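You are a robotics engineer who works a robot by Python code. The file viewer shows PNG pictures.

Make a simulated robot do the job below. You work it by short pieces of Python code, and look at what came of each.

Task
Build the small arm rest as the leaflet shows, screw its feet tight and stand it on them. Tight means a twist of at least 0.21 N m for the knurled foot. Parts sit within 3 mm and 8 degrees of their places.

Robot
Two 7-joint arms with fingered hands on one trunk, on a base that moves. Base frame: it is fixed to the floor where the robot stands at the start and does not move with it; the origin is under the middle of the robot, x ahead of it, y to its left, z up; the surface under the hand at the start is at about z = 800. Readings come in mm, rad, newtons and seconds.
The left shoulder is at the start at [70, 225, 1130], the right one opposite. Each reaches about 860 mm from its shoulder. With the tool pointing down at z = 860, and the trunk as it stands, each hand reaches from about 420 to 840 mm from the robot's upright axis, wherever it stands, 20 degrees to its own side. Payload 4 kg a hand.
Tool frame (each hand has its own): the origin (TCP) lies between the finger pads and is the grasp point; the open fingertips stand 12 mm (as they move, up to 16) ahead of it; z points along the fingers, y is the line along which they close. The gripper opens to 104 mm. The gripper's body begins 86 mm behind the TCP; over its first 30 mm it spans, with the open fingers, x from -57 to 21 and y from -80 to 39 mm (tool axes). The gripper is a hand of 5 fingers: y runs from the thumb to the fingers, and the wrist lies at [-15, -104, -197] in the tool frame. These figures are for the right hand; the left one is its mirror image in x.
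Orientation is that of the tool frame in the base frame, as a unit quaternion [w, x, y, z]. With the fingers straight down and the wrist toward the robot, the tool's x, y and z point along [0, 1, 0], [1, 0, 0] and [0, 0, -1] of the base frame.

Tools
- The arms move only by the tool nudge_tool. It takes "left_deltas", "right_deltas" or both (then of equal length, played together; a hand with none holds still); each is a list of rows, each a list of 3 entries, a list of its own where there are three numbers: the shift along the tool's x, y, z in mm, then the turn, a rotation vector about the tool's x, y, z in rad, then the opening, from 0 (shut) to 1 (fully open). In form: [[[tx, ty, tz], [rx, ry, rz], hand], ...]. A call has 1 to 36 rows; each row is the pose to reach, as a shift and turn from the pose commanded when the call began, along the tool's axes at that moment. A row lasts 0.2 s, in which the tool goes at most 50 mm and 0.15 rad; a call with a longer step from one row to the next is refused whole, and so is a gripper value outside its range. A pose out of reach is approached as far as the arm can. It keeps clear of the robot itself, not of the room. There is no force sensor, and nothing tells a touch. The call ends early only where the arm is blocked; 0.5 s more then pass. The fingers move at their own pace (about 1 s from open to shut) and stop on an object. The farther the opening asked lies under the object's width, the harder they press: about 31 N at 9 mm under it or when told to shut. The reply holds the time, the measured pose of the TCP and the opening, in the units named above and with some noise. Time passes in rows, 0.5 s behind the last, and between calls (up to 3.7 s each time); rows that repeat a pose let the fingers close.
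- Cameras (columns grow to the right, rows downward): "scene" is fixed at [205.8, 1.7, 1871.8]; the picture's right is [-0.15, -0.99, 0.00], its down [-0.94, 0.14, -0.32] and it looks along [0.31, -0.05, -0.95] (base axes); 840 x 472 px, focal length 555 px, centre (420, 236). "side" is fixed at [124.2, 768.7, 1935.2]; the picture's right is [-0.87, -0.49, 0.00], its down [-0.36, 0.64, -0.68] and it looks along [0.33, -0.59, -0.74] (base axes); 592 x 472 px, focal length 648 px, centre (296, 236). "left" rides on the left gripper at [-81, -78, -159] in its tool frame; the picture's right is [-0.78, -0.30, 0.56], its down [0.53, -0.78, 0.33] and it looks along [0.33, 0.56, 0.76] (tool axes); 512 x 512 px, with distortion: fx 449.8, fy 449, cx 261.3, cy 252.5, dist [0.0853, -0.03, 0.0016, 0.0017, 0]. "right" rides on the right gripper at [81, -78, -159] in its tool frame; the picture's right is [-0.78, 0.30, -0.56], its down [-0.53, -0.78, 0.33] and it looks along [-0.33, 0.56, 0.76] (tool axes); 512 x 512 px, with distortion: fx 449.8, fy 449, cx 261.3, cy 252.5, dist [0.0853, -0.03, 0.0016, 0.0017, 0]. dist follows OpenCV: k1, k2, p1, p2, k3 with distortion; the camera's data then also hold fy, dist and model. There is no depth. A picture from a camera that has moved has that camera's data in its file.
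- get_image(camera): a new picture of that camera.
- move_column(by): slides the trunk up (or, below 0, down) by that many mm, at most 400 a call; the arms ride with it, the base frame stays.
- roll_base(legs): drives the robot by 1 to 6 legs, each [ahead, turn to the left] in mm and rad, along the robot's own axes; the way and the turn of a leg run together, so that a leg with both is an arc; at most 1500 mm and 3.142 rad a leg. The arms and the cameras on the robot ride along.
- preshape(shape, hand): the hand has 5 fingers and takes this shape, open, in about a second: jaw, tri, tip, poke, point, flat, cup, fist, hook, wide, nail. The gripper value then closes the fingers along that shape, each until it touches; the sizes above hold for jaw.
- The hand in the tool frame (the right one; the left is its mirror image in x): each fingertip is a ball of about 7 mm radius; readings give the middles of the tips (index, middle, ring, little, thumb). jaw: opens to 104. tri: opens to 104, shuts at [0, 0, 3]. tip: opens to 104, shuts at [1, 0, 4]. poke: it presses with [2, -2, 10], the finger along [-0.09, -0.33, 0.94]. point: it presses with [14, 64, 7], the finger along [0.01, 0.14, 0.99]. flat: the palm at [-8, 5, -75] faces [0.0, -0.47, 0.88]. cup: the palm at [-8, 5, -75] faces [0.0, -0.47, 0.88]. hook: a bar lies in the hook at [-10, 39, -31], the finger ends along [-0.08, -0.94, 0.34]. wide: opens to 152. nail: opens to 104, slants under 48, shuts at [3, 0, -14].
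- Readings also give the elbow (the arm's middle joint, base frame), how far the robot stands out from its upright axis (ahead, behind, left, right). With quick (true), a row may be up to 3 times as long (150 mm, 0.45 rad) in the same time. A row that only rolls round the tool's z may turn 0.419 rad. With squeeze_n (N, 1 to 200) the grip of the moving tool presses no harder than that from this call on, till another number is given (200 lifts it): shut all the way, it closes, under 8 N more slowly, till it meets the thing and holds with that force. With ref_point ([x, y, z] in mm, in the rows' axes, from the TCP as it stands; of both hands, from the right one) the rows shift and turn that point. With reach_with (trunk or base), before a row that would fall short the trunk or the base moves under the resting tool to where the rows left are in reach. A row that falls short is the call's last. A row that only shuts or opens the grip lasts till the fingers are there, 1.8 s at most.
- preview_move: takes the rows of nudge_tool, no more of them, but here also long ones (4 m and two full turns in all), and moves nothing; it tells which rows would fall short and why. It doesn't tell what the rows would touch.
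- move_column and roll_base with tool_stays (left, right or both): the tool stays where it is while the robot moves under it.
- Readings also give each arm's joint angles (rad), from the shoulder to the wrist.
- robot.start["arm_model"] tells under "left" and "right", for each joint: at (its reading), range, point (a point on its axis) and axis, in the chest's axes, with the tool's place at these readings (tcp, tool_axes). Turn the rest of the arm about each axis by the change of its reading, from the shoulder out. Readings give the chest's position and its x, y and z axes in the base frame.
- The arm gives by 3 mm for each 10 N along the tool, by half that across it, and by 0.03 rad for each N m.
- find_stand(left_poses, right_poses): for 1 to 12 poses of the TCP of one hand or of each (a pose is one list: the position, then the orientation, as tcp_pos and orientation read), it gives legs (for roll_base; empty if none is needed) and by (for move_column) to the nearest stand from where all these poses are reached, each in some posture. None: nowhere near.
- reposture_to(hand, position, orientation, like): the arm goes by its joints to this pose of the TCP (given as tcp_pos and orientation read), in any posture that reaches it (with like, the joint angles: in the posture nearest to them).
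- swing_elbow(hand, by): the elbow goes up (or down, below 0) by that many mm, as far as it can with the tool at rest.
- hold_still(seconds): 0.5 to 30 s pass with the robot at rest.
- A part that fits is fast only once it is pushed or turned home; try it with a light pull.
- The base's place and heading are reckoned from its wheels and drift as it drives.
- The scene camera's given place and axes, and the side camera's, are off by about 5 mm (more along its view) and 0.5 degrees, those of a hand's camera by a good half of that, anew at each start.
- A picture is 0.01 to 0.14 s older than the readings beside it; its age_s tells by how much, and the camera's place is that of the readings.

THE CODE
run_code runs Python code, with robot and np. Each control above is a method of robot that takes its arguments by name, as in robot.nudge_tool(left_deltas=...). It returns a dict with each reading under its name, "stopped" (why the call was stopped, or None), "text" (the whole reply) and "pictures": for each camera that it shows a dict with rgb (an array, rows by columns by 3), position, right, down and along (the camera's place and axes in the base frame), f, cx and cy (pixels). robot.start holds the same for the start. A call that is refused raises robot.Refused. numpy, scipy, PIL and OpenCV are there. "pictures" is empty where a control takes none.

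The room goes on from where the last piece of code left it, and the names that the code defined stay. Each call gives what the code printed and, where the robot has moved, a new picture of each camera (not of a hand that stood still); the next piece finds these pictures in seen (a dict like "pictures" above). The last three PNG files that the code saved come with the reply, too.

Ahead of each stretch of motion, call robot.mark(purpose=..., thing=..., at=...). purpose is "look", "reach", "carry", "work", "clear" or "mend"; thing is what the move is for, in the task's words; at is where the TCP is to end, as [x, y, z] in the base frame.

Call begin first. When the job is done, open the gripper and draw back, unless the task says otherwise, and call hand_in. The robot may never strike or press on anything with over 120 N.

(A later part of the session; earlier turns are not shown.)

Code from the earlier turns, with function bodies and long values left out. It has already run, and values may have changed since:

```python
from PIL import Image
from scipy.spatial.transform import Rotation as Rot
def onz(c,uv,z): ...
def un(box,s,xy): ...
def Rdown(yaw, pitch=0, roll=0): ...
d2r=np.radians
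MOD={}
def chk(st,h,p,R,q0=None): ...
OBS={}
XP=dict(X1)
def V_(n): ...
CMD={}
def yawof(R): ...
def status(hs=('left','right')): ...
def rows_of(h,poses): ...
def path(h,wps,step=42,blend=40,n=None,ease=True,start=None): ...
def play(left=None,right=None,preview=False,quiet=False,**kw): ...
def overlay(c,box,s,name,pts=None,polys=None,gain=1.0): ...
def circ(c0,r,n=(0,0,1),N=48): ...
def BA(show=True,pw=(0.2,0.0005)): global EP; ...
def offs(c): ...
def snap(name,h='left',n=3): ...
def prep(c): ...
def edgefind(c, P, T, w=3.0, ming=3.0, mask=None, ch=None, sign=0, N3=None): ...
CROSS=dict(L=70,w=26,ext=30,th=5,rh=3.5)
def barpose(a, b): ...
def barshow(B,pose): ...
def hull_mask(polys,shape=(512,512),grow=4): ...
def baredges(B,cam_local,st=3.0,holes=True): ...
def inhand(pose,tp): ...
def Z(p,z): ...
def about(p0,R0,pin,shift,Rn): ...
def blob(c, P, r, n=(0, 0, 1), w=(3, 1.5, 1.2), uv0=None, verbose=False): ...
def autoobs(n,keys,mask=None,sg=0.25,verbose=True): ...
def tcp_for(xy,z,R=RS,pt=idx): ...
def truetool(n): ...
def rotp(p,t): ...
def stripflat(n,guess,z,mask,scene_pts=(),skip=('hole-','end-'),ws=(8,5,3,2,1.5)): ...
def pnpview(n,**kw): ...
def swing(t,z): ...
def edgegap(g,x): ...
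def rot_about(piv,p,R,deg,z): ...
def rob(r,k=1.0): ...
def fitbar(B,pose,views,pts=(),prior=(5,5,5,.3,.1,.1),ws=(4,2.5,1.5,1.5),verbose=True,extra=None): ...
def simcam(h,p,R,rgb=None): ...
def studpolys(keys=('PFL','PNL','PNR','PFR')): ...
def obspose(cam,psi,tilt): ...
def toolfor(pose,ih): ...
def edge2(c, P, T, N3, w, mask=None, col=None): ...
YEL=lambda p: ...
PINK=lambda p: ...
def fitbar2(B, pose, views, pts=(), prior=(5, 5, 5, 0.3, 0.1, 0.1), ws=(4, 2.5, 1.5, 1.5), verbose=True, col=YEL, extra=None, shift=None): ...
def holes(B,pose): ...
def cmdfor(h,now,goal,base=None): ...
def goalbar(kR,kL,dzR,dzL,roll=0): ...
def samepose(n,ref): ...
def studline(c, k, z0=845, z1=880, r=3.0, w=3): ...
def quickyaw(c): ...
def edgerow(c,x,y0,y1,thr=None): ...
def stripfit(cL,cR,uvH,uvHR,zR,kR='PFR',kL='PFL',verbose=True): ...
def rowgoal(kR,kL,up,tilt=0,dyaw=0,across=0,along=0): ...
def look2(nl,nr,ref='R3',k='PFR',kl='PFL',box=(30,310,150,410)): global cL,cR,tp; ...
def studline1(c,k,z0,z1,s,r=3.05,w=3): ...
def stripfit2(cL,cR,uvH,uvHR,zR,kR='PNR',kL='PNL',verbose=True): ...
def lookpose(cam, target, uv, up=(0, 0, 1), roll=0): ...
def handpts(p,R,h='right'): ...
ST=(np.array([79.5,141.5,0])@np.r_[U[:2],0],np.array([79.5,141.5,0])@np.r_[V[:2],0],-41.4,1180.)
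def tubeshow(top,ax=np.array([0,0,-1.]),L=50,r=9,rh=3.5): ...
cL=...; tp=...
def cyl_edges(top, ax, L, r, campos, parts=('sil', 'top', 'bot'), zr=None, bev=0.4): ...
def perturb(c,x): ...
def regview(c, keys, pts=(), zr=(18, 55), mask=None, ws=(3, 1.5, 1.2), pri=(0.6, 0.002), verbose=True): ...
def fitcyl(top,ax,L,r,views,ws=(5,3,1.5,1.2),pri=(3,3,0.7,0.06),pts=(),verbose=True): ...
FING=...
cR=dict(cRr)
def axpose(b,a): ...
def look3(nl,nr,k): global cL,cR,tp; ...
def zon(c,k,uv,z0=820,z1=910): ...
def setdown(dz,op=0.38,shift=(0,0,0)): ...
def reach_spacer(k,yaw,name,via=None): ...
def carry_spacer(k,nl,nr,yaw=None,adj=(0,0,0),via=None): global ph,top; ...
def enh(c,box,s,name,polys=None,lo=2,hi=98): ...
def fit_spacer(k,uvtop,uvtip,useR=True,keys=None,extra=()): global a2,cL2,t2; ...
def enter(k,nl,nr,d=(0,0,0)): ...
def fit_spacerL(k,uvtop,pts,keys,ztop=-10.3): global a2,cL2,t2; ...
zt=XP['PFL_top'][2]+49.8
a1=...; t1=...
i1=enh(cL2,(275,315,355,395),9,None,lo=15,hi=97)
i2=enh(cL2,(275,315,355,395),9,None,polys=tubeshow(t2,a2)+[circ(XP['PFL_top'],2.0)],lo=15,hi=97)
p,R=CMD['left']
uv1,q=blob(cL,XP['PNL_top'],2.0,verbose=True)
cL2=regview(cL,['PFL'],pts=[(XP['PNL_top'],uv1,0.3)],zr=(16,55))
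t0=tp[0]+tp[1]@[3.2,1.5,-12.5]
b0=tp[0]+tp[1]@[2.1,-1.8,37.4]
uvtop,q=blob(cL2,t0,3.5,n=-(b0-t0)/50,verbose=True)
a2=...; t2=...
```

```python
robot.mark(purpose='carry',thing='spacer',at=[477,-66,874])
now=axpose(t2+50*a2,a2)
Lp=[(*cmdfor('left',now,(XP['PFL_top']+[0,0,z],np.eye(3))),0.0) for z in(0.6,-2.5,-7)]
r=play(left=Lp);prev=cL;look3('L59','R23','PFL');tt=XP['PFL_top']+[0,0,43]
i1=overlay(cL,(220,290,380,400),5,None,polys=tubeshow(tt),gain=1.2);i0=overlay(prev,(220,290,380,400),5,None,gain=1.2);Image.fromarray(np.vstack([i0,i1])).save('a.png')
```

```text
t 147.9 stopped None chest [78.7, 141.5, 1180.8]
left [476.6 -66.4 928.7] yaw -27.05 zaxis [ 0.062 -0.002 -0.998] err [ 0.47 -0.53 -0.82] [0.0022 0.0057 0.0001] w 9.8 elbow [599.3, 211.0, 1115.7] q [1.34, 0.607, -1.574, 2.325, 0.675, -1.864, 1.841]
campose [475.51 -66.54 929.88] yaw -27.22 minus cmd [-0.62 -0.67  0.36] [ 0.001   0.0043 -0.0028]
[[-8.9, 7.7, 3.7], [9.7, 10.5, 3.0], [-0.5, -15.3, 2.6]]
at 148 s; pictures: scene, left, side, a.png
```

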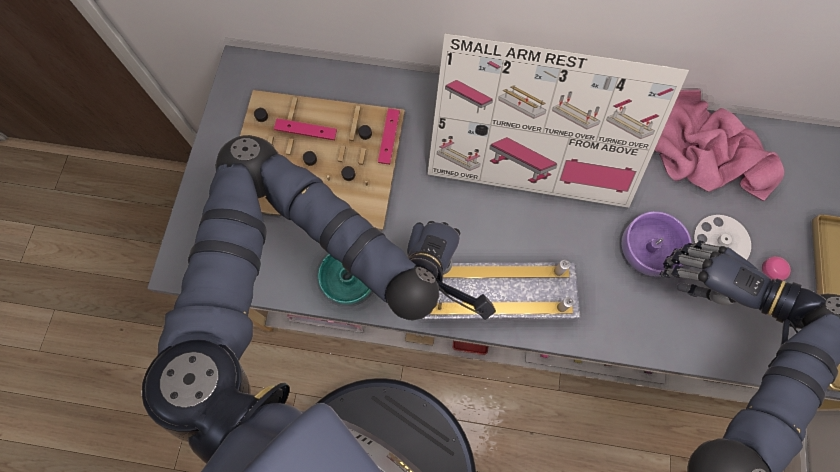

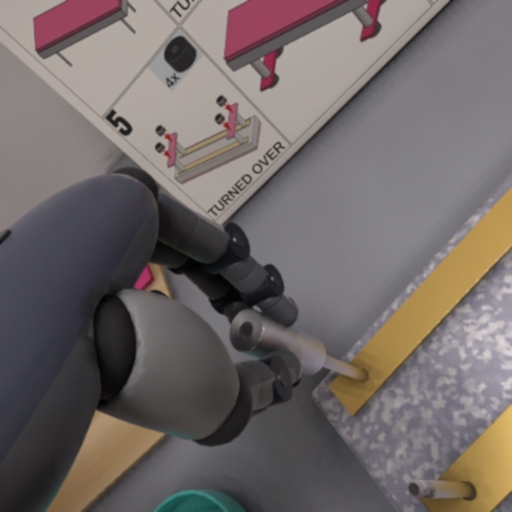

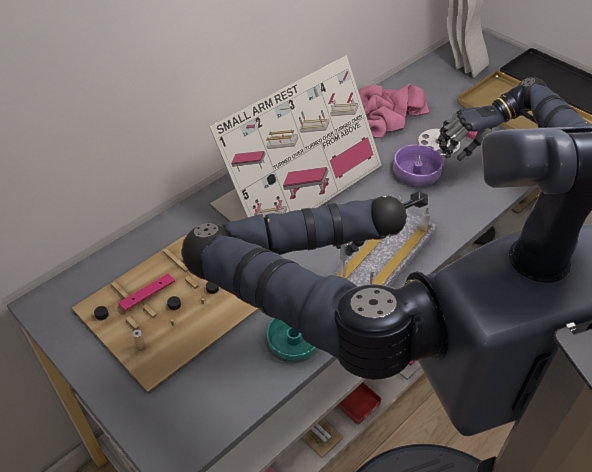

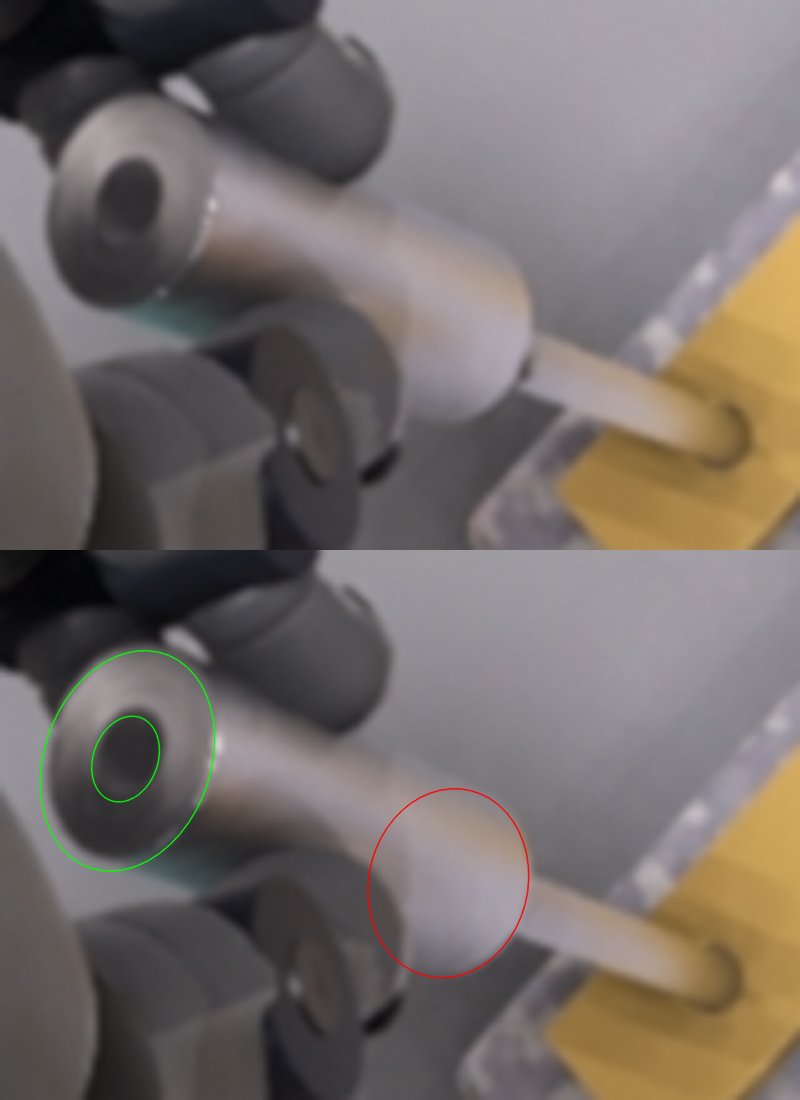

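```python
r=setdown(-56.0,shift=(0,0.3,0));status(['left'])
c=snap('L60');overlay(V_('L60'),(220,280,400,410),6,'c.png',polys=tubeshow(Z(XP['PFL_top'],885)),gain=1.2)
reach_spacer('S1',-18,'L61')
```

```text
t 150.4 stopped None chest [80.0, 141.7, 1181.4]
left [476.3 -66.5 873.9] yaw -27.05 zaxis [ 0.062 -0.002 -0.998] err [ 0.17 -0.93  0.38] [0.0022 0.0057 0.0001] w 40.1 elbow [593.4, 215.9, 1090.1] q [1.248, 0.607, -1.684, 2.265, 0.518, -1.78, 1.873]
13 rows: every row is in reach
left fingertips at the last pose, as now bent (base frame): [[781.0, 267.0, 843.0], [786.0, 283.0, 843.0], [759.0, 310.0, 903.0], [762.0, 322.0, 910.0], [732.0, 293.0, 844.0]]
t 153.5 stopped None chest [79.3, 142.0, 1179.5]
left [757.7 284.7 846.5] yaw -18.14 zaxis [-0.002 -0.001 -1.   ] err [ 0.26 -0.33 -0.66] [-0.0012  0.0016 -0.0024] w 43.8 elbow [477.1, 533.4, 1193.1] q [1.145, 1.728, -1.642, 1.874, 0.876, -0.606, 0.995]
campose [757.75 284.42 846.67] yaw -18.16 minus cmd [ 0.32 -0.61 -0.49] [-0.0019  0.0017 -0.0027]
L61 S1 [-0.18 -1.35] 0.08 |
at 153 s; pictures: scene, left, side, c.png, a.png, b.png
```

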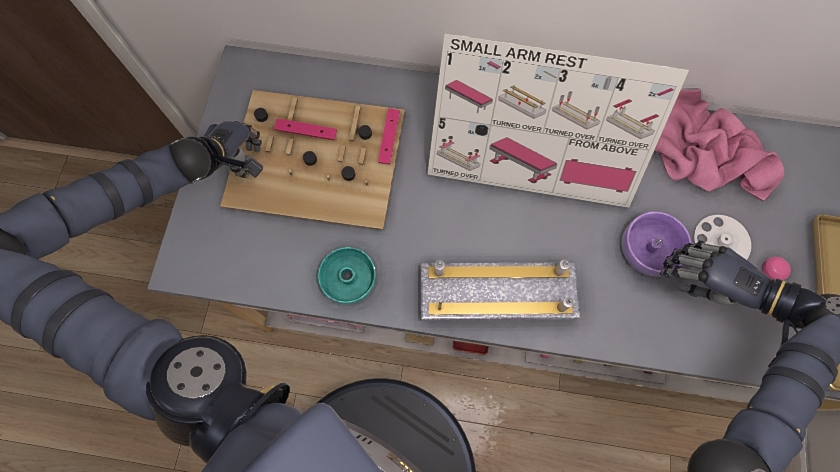

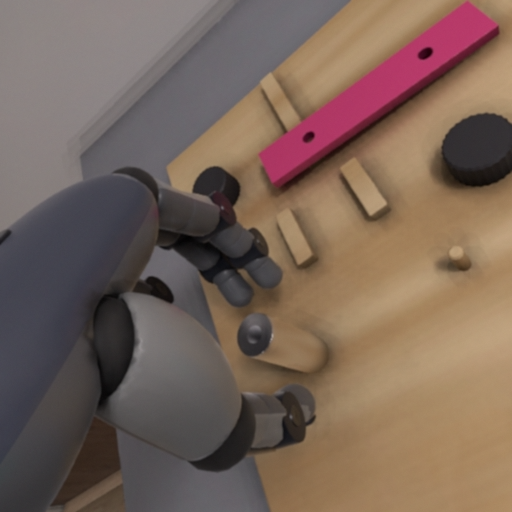

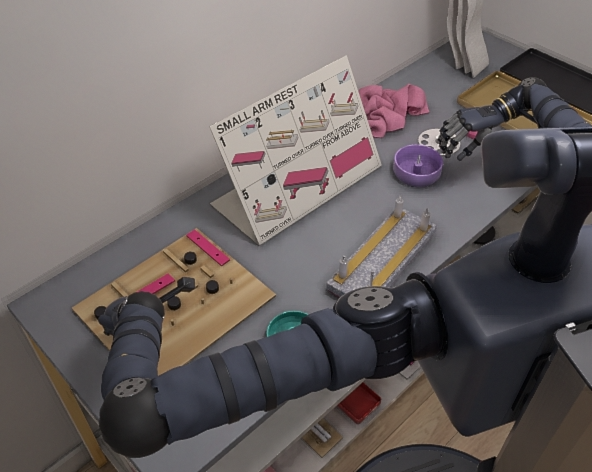

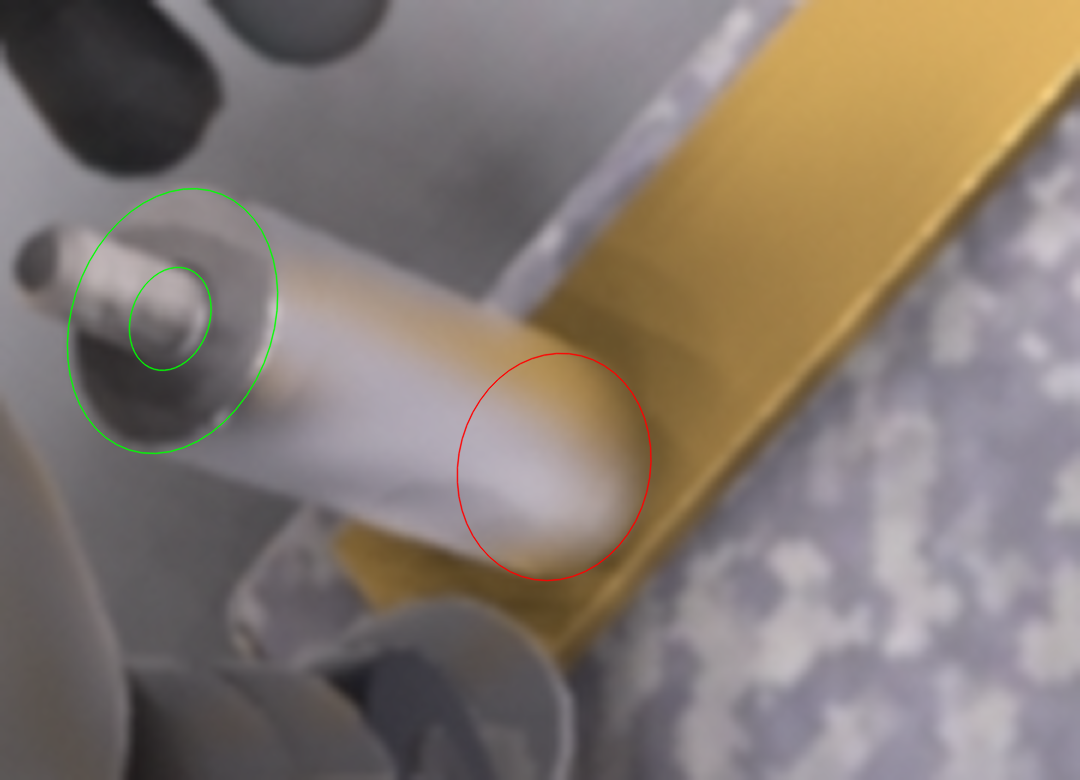

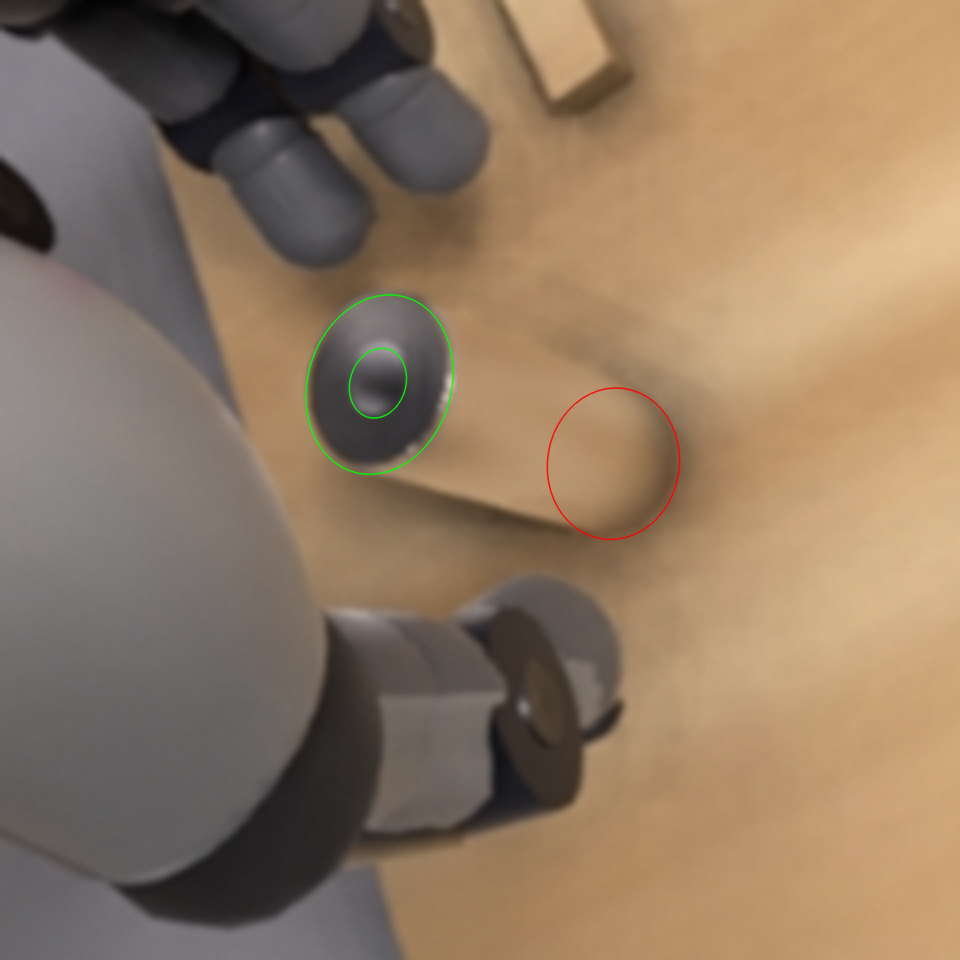

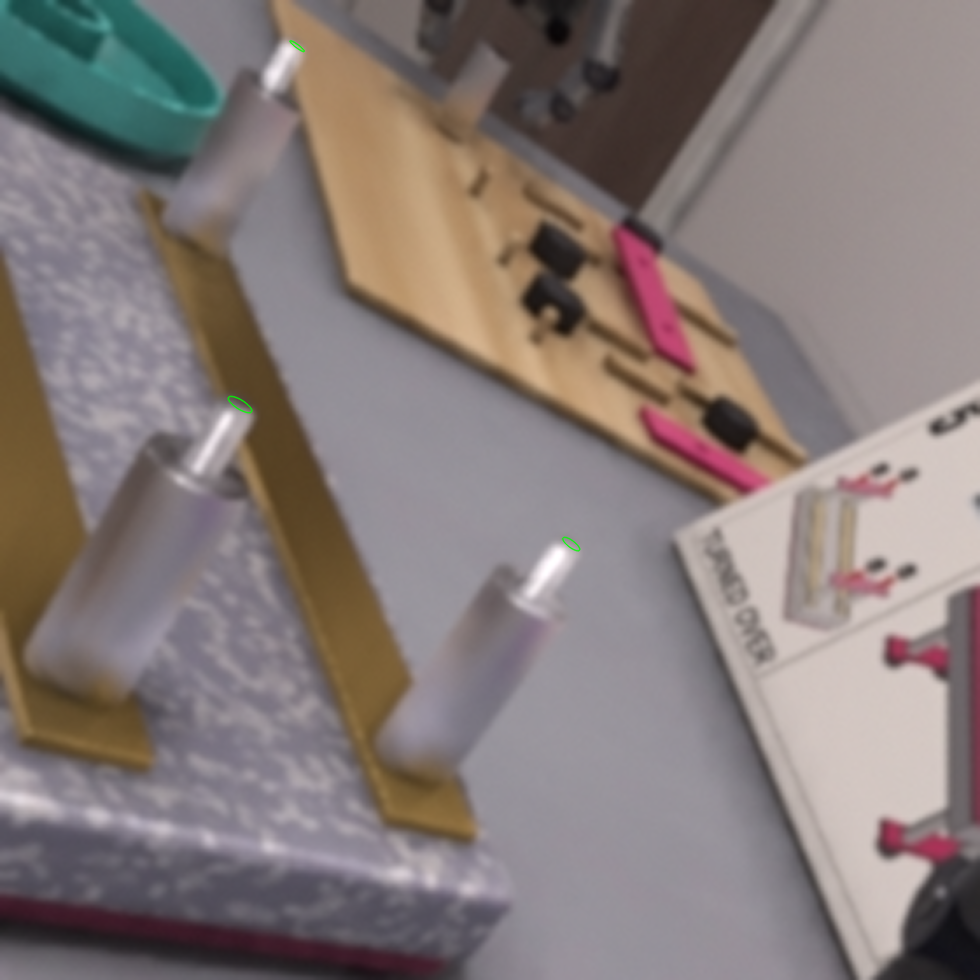

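```python
autoobs('L61',['C_L','C_R'])
carry_spacer('PNL','L62','R24')
```

```text
L61 C_L [0.48 0.53] 0.18 | L61 C_R [0.33 0.61] 0.14 | 
width 11.2 [[-8.5, 10.1, 5.4], [9.2, 10.7, 3.9], [0.3, -17.4, 3.1]]
14 rows: left hand would fall short: row 8, 9, 10, 11, 12, 13, 14 (row 8: joint 4 at its end (1 is at the shoulder); short by 22.0 mm and 0.0 rad; another posture of the arm reaches the last pose; with reach_with the robot looks for a place from which the rows are in reach)
left fingertips at the last pose, as now bent (base frame): [[415.0, -68.0, 956.0], [421.0, -52.0, 957.0], [409.0, -31.0, 1016.0], [411.0, -20.0, 1023.0], [391.0, -51.0, 958.0]]
Traceback (most recent call last):
  File "code125", line 3, in <module>
    carry_spacer('PNL','L62','R24')
    ~~~~~~~~~~~~^^^^^^^^^^^^^^^^^^^
  File "code114", line 9, in carry_spacer
    r=play(left=Lp,preview=True);assert 'every row' in r['text']
                                        ^^^^^^^^^^^^^^^^^^^^^^^^
AssertionError
at 155 s; pictures: scene, left, side
```

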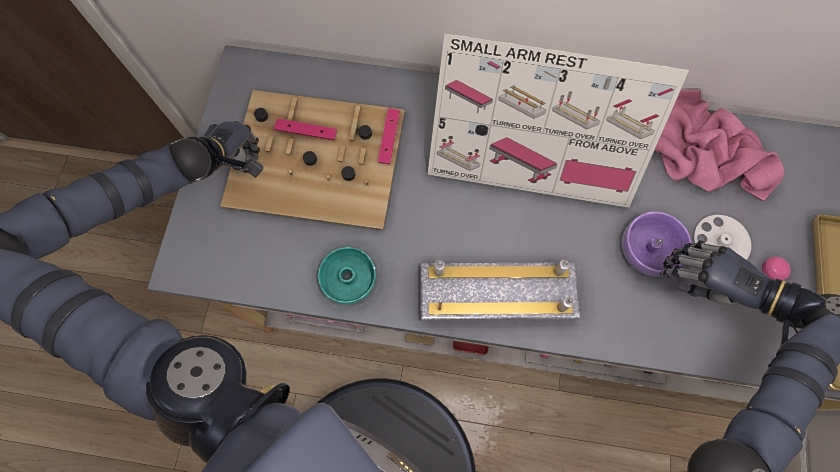

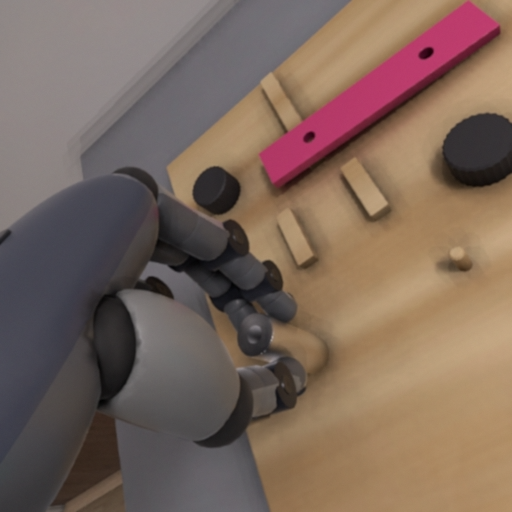

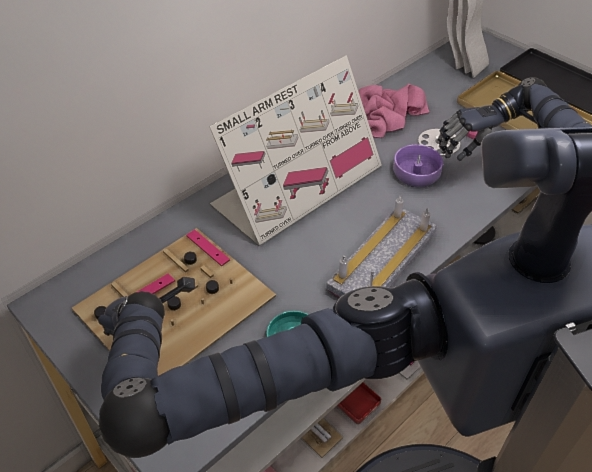

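```python
p,R=CMD['left']
for yaw in(-18,-8,2):
    R2=Rdown(d2r(yaw));ph=XP['PNL_top']+[0,0,22]-R2@[1.0,-1.2,39.7]
    Lp=path('left',[(Z(p,925),R,0.0),([680,130,960],R,0.0),([545,-25,962],R2,0.0),(ph,R2,0.0)],step=47,blend=45)
    r=robot.preview_move(left_deltas=rows_of('left',Lp));print(yaw,len(Lp),r['text'].split('\n')[0][:200])
    e,q,mg,elb=chk(ST,'left',ph,R2,q0=np.array([1.39,0.4,-1.5,2.3,0.83,-1.86,2.0]));print(e,q,mg)
print(MOD['left']['lo'],MOD['left']['hi'])
```

```text
-18 14 every row is in reach
1.5022657841398285e-13 [ 1.93  0.31 -1.96  2.38  1.21 -1.64  2.48] [1.04 0.71 0.61 0.14 1.66 0.37 0.53]
-8 14 every row is in reach
3.2108902293042883e-13 [ 1.98  0.24 -1.98  2.32  1.33 -1.64  2.63] [0.99 0.64 0.58 0.19 1.53 0.37 0.37]
2 14 every row is in reach
7.545504722322929e-13 [ 2.02  0.18 -2.01  2.26  1.46 -1.62  2.76] [0.95 0.58 0.55 0.26 1.4  0.38 0.24]
[-1.15 -0.4  -2.57  0.03 -2.86 -2.01 -3.  ] [2.97 2.57 2.57 2.51 2.86 2.01 3.  ]
at 155 s; pictures: scene, side
```

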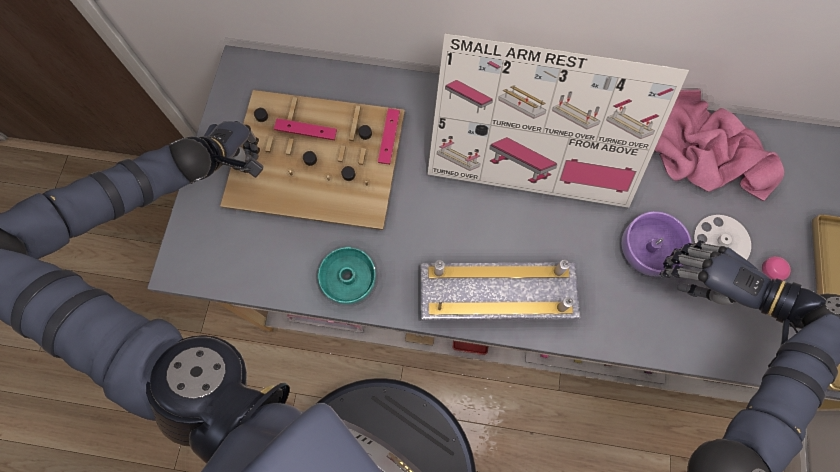

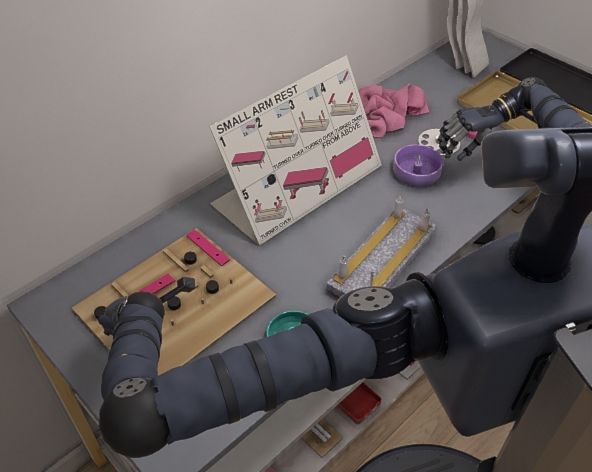

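```python
R2=Rdown(d2r(-15));ph=XP['PNL_top']+[0,0,22]-R2@[1.0,-1.2,39.7]
Lp=path('left',[(Z(p,925),R,0.0),([680,130,960],R,0.0),([545,-25,962],R2,0.0),(ph,R2,0.0)],step=47,blend=45)
robot.mark(purpose='carry',thing='spacer',at=Z(ph,875).round().tolist())
r=play(left=Lp);look3('L62','R24','PNL')
top=tp[0]+tp[1]@[1,0,-10.3];ax=tp[1]@[0.0,-0.02,1]
overlay(cL,(220,280,400,410),7,'a.png',polys=tubeshow(top,ax)+[circ(XP['PNL_top'],2.0)],gain=1.2)
```

```text
t 158.7 stopped None chest [79.1, 141.3, 1180.9]
left [408.8 -57.  961.4] yaw -15.37 zaxis [ 0.001 -0.004 -1.   ] err [ 0.2  -0.67  0.93] [-0.0044 -0.0008 -0.0064] w 10.5 elbow [582.0, 130.2, 1210.4] q [1.679, 0.363, -1.749, 2.365, 1.121, -1.897, 2.416]
campose [408.08 -56.44 961.65] yaw -15.44 minus cmd [-0.52 -0.11  1.18] [-0.0039 -0.0005 -0.0076]
[[-7.8, 9.5, 2.7], [9.0, 10.2, 2.9], [0.2, -15.0, 3.2]]
at 159 s; pictures: scene, left, side, a.png
```

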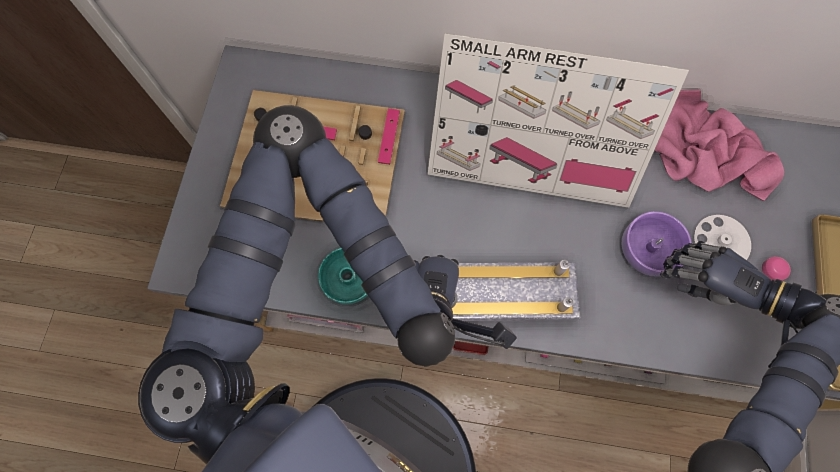

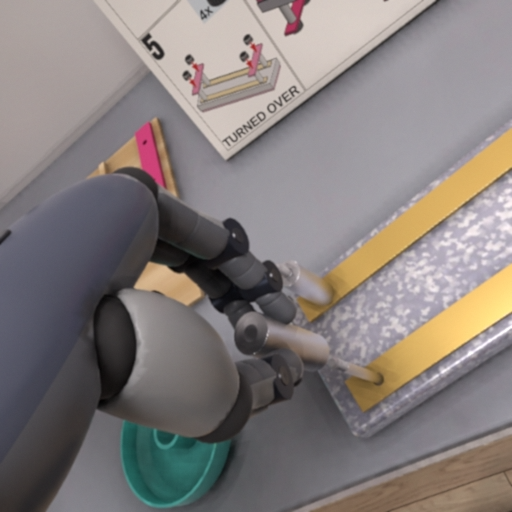

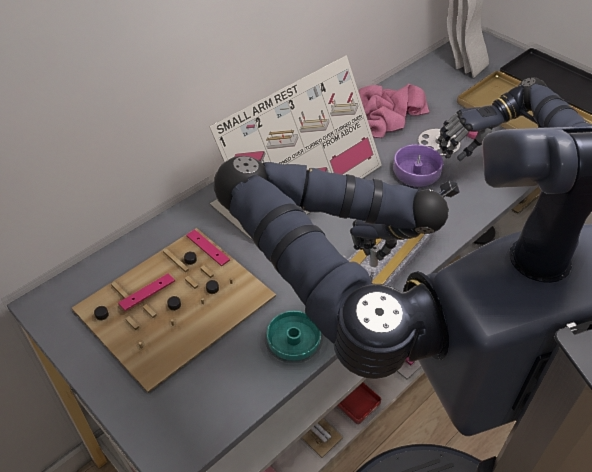

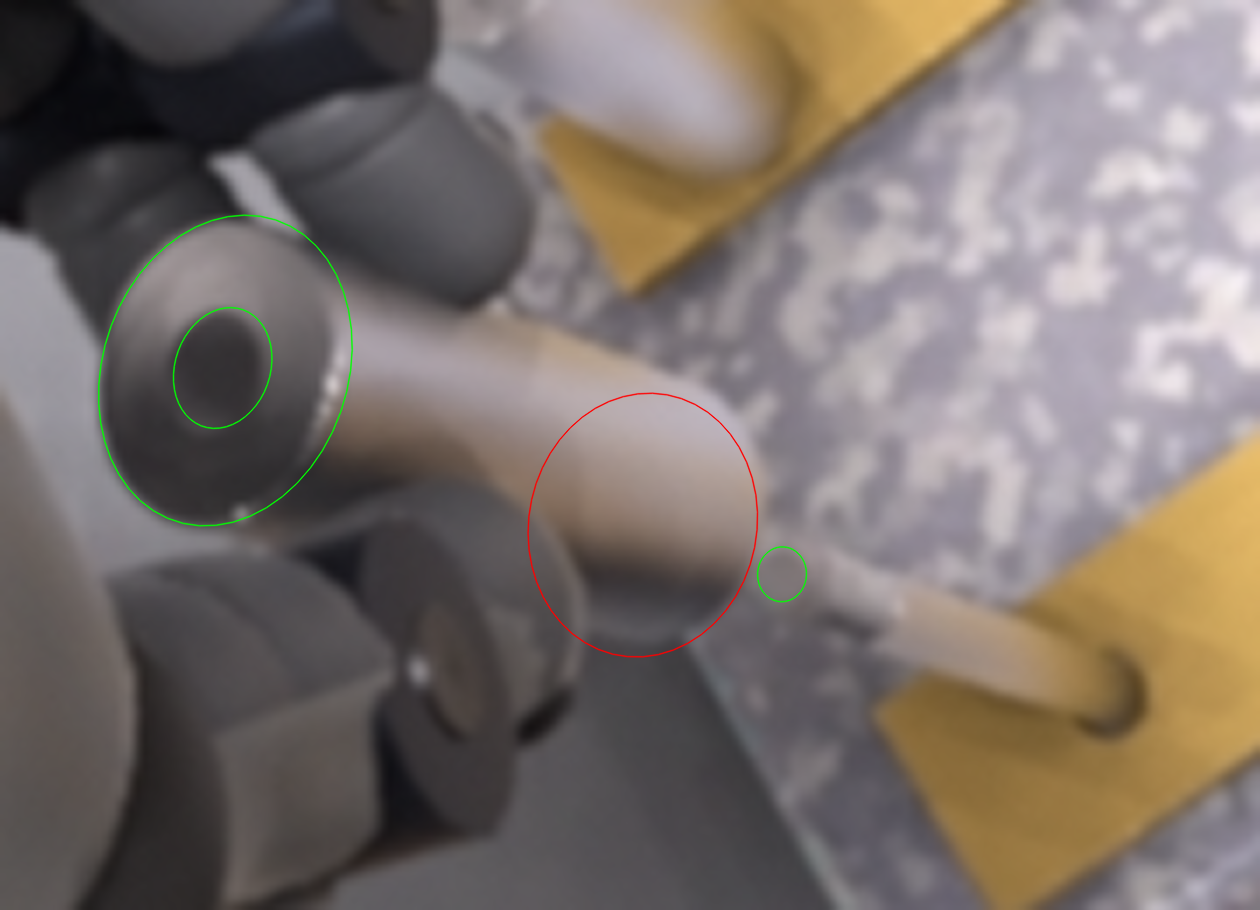

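```python
fit_spacerL('PNL',un((220,280),7,(220,372)),[(XP['PNL_top'],un((220,280),7,(785,573)),0.8),(Z(XP['PNL_top'],835),un((220,280),7,(1105,693)),1.0)],['PNL'],ztop=-10.8)
```

```text
reg left [ 0.19  0.06 -0.01] [ 0.1 -0.9 -0.1] [('PNLsil-1', 24, 0.07), ('PNLsil+1', 25, 0.1)] [[-0.17, -0.68], [0.65, 0.68]]
 fit [('lsil-1', 12, -0.02, 0.07), ('lbot', 17, 0.06, 0.3)] moved [-0.02 -0.02  0.05]
left only: bottom-tip [ 0.12 -1.72 23.75] axis [-0.01 -0.03 -1.  ]
in hand top [  1.12  -0.1  -10.85] bottom [-0.25 -0.23 39.13]
at 159 s; pictures: a.png
```

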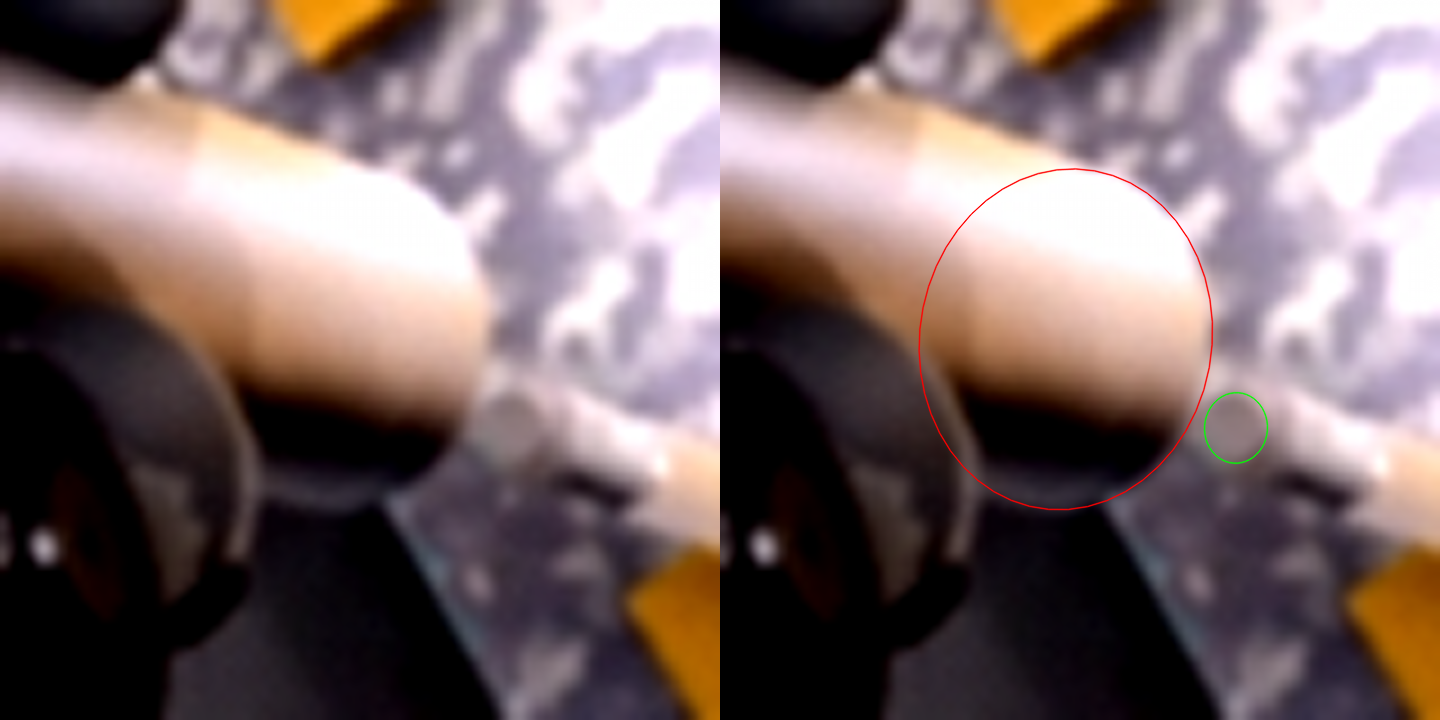

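```python
now=axpose(t2+50*a2,a2)
Lp=[(*cmdfor('left',now,(XP['PNL_top']+[0,0,z],np.eye(3))),0.0) for z in(10,2.5,-1.5,-6)]
r=play(left=Lp);prev=cL;look3('L63','R25','PNL');tt=XP['PNL_top']+[0,0,44]
i1=overlay(cL,(220,290,380,400),5,None,polys=tubeshow(tt),gain=1.2);i0=overlay(prev,(220,290,380,400),5,None,gain=1.2);Image.fromarray(np.vstack([i0,i1])).save('a.png')
```

```text
t 159.7 stopped None chest [78.4, 140.7, 1184.1]
left [408.5 -56.1 931.8] yaw -14.86 zaxis [ 0.004  0.031 -1.   ] err [ 0.37 -0.37  1.08] [0.0012 0.0052 0.0025] w 10.5 elbow [572.3, 114.3, 1230.7] q [1.737, 0.3, -1.916, 2.325, 1.117, -1.777, 2.487]
campose [407.35 -56.67 931.95] yaw -14.94 minus cmd [-0.78 -0.94  1.23] [0.0009 0.0059 0.0012]
[[-7.8, 9.5, 2.7], [9.0, 10.2, 2.9], [0.2, -15.0, 3.2]]
at 160 s; pictures: scene, left, side, a.png
```

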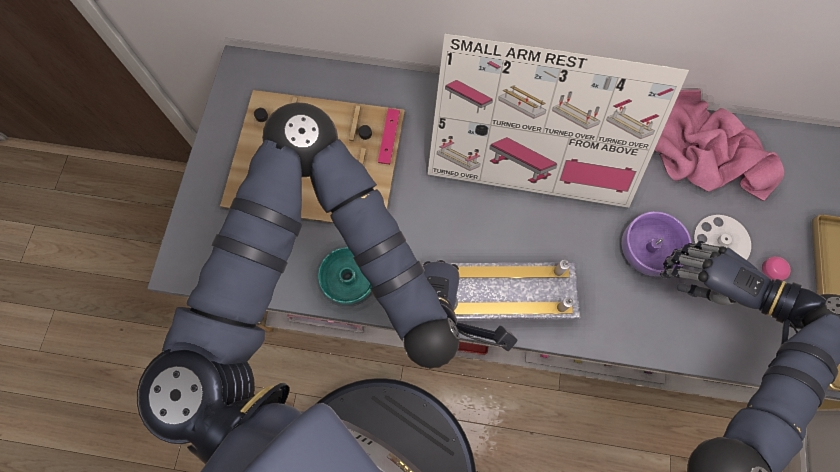

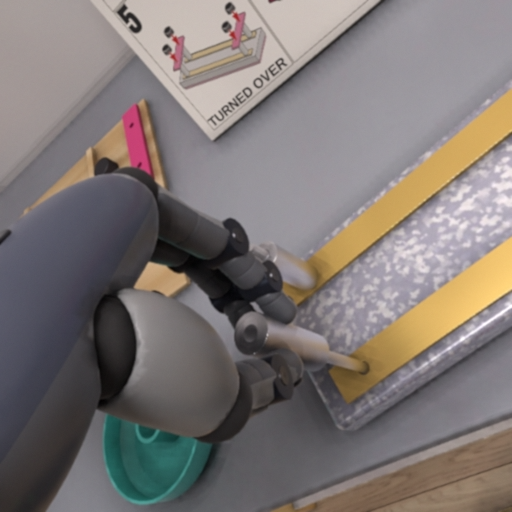

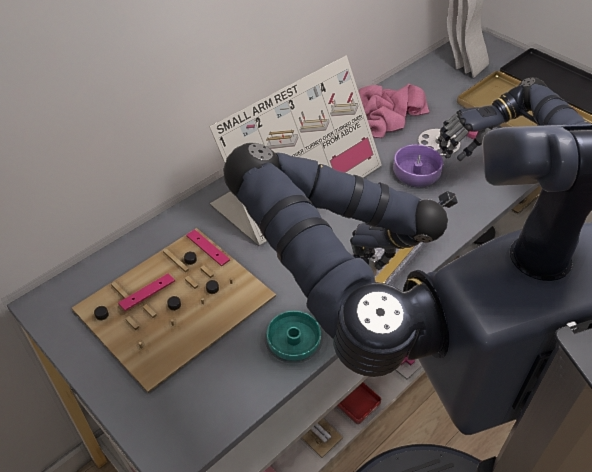

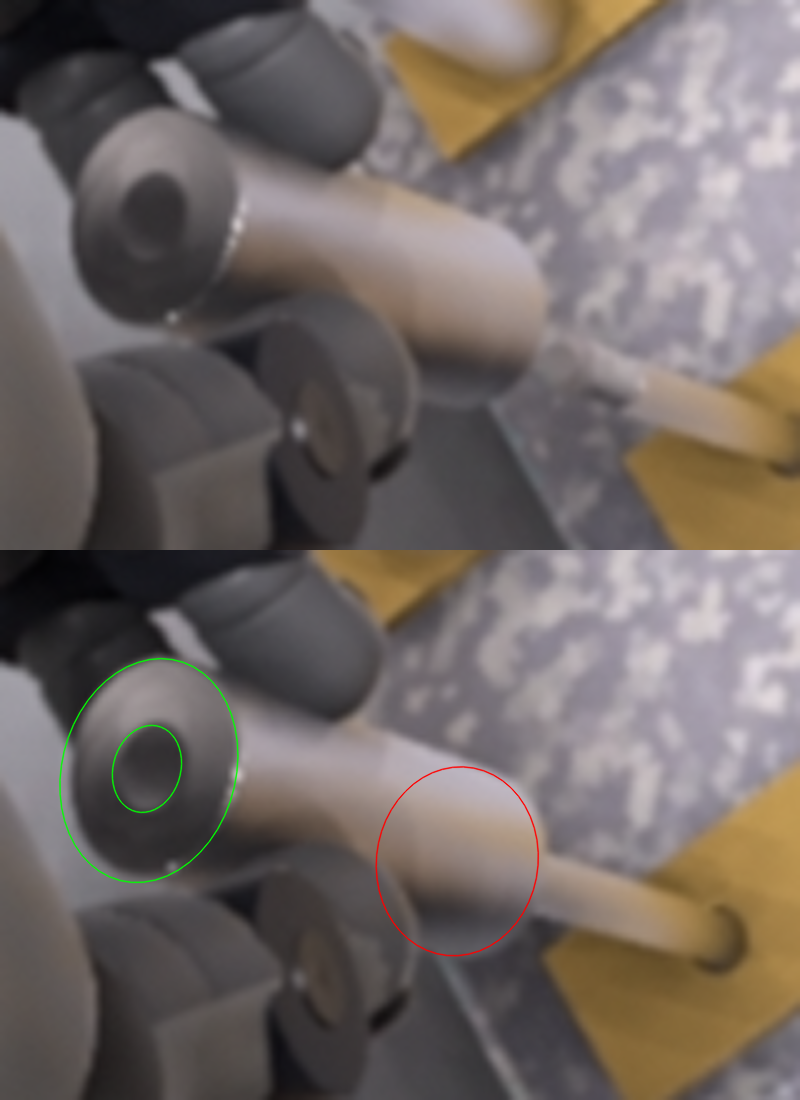

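```python
r=setdown(-57.2,shift=(0.3,0.4,0));status(['left'])
c=snap('L64');overlay(V_('L64'),(220,280,400,410),6,'c.png',polys=tubeshow(Z(XP['PNL_top'],885)),gain=1.2)
BA(show=['PF','PN','C_','D_','S','F','T_'],pw=(0.35,0.001))
```

```text
t 162.2 stopped None chest [79.9, 140.4, 1180.4]
left [407.7 -55.4 872.4] yaw -14.96 zaxis [ 0.014  0.028 -1.   ] err [-0.73 -0.07 -1.12] [-0.0015 -0.0044  0.0007] w 38.3 elbow [567.6, 99.9, 1192.0] q [1.635, 0.262, -2.04, 2.278, 0.969, -1.742, 2.541]
  big right0 S4 [-0.66 -0.02]
  tip L2 [1.2  1.41]
  tip L2 [-0.5  -0.72]
  tip L3 [ 0.63 -1.58]
  tip L3 [-0.71  3.28]
cost 89.9 n 357 EP [-0.09 -0.44] 0.5250966897064655
scene [-4.9  -2.86  7.18] [-0.02 -0.06 -0.11] +- [2.4  2.42 1.29] [0.12 0.12 0.1 ]
side [-0.44 -0.39  8.77] [0.26 0.02 0.03] +- [2.83 2.91 1.72] [0.12 0.12 0.1 ]
left [ 0.45 -0.99  1.76] [-0.07 -0.18  0.04] +- [0.51 0.45 0.71] [0.06 0.06 0.05]
right [-2.44 -0.47 -1.31] [ 0.26  0.06 -0.19] +- [0.79 0.73 0.97] [0.11 0.12 0.1 ]
C_L [840.83 203.39 820.5 ] +- [0.43 0.43 0.87]
C_R [821.08 136.46 814.91] +- [0.39 0.41 0.87]
D_F [827.53 -14.44 812.48] +- [0.41 0.44 0.88]
D_N [760.32   5.22 812.54] +- [0.39 0.41 0.88]
F1 [877.57 261.99 822.97] +- [1.06 0.67 1.  ]
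F2 [759.48 165.84 822.98] +- [0.75 0.48 0.99]
F3 [714.49  89.17 822.99] +- [0.59 0.44 0.99]
F4 [804.75  45.06 823.  ] +- [0.79 0.57 1.  ]
PFL_b [476.32 -64.66 830.8 ] +- [2.55 2.76 4.57]
PFL_top [476.85 -64.61 899.17] +- [0.41 0.43 0.85]
PFR_top [ 446.53 -292.68  899.29] +- [0.42 0.41 0.85]
PNL_b [406.04 -55.84 830.8 ] +- [2.36 2.68 4.57]
PNL_top [407.4  -55.37 899.21] +- [0.4  0.43 0.85]
PNR_b [ 376.56 -283.85  830.8 ] +- [2.39 3.23 4.57]
PNR_top [ 377.06 -283.45  899.25] +- [0.43 0.43 0.85]
S1 [756.3  285.18 856.7 ] +- [0.39 0.43 0.84]
S2 [734.55 208.13 856.7 ] +- [0.38 0.4  0.84]
S3 [712.2  131.33 856.7 ] +- [0.35 0.38 0.84]
S4 [689.75  54.48 856.69] +- [0.35 0.38 0.84]
T_FL [949.41 279.71 806.2 ] +- [1.88 1.03 1.61]
T_FR [855.44 -45.68 806.19] +- [1.7  0.95 1.61]
T_NL [681.74 357.28 806.2 ] +- [1.3  0.94 1.61]
T_NR [587.79  32.28 806.19] +- [0.6  0.64 1.61]
at 162 s; pictures: scene, left, side, c.png
```

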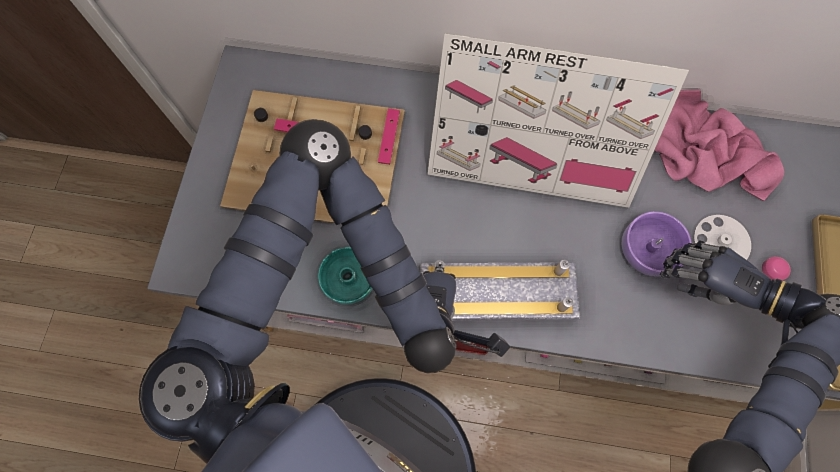

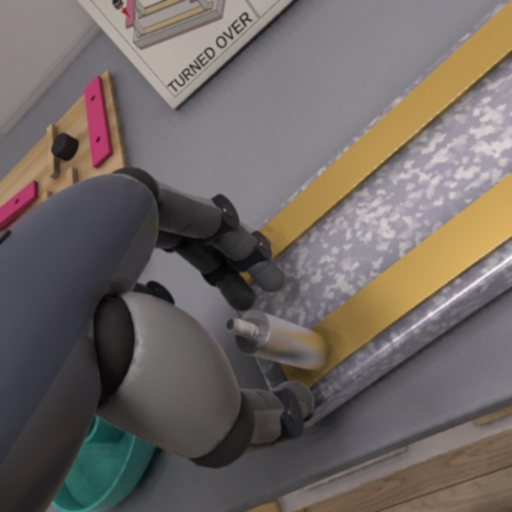

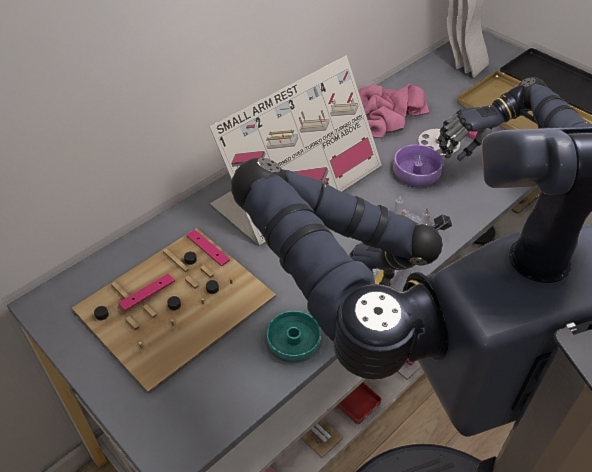

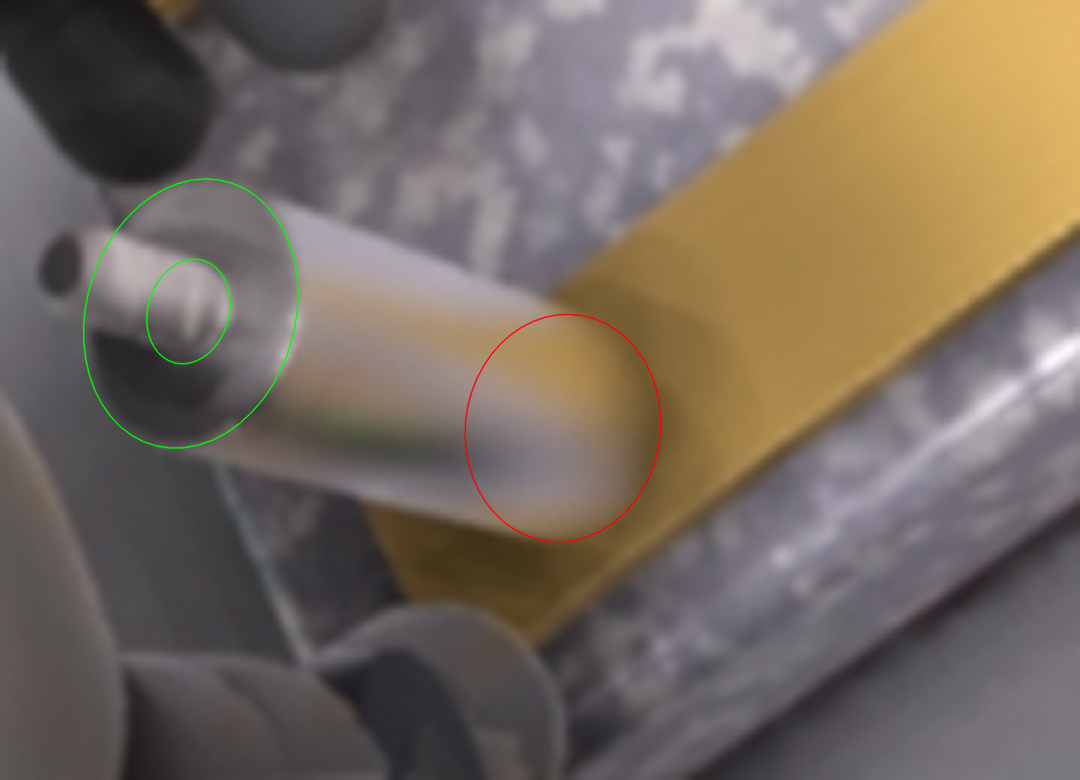

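```python
CROSS['th']=5.3;CROSS['rb']=0.5
poseC=barpose(XP['C_R'],XP['C_L']);print(poseC[0],yawof(poseC[1]))
IHC=(np.array([-1.5,0.0,1.5]),np.eye(3));pc,Rc=toolfor(poseC,IHC);Rc=Rc@Rot.from_euler('x',d2r(1.0)).as_matrix();print(pc,Rc[:,2],'thumb',pc+Rc@[0,-26,2.7],'index',pc+Rc@[-8.5,26,4.3])
p,R=CMD['left']
Lp=path('left',[(Z(p,935),R,0.42),([545,-25,932],None,0.42),([700,75,900],Rc,0.42),(pc+[-4,-2,45],Rc,0.42),(pc+[0,0,5],Rc,0.42)],step=48,blend=40)
r=play(left=Lp,preview=True);assert 'every row' in r['text'];print([x[0].round().tolist() for x in Lp])
robot.mark(purpose='reach',thing='cross bar',at=pc.round().tolist())
r=play(left=Lp);c=snap('L65');offs(c);autoobs('L65',['C_R'])
overlay(V_('L65'),(0,100,512,512),2.5,'a.png',polys=barshow(CROSS,poseC))
```

```text
[830.96 169.93 817.71] -16.445152380148354
[831.35 171.24 819.32] [ 0.01  0.08 -1.  ] thumb [806.42 178.79 817.08] index [853.92 156.14 813.91]
14 rows: every row is in reach
left fingertips at the last pose, as now bent (base frame): [[854.0, 154.0, 819.0], [859.0, 172.0, 820.0], [831.0, 191.0, 882.0], [834.0, 203.0, 890.0], [805.0, 179.0, 822.0]]
[[408.0, -55.0, 898.0], [429.0, -51.0, 932.0], [472.0, -41.0, 934.0], [516.0, -31.0, 933.0], [558.0, -15.0, 929.0], [595.0, 8.0, 922.0], [633.0, 32.0, 914.0], [670.0, 55.0, 906.0], [706.0, 80.0, 898.0], [742.0, 106.0, 888.0], [777.0, 132.0, 879.0], [812.0, 158.0, 867.0], [830.0, 170.0, 842.0], [831.0, 171.0, 824.0]]
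t 166.3 stopped None chest [80.1, 140.6, 1180.4]
left [832.4 168.  825.7] yaw -16.72 zaxis [ 0.004  0.078 -0.997] err [ 1.05 -3.24  1.38] [-0.0035  0.002  -0.0062] w 42.9 elbow [575.3, 416.8, 1177.6] q [1.637, 1.25, -2.15, 1.55, 0.897, -0.726, 1.155]
campose [832.69 167.96 825.18] yaw -16.71 minus cmd [ 1.35 -3.28  0.85] [-0.0027  0.002  -0.0059]
L65 C_R [-1.3 -2.9] 0.14 |
at 166 s; pictures: scene, left, side, a.png
```

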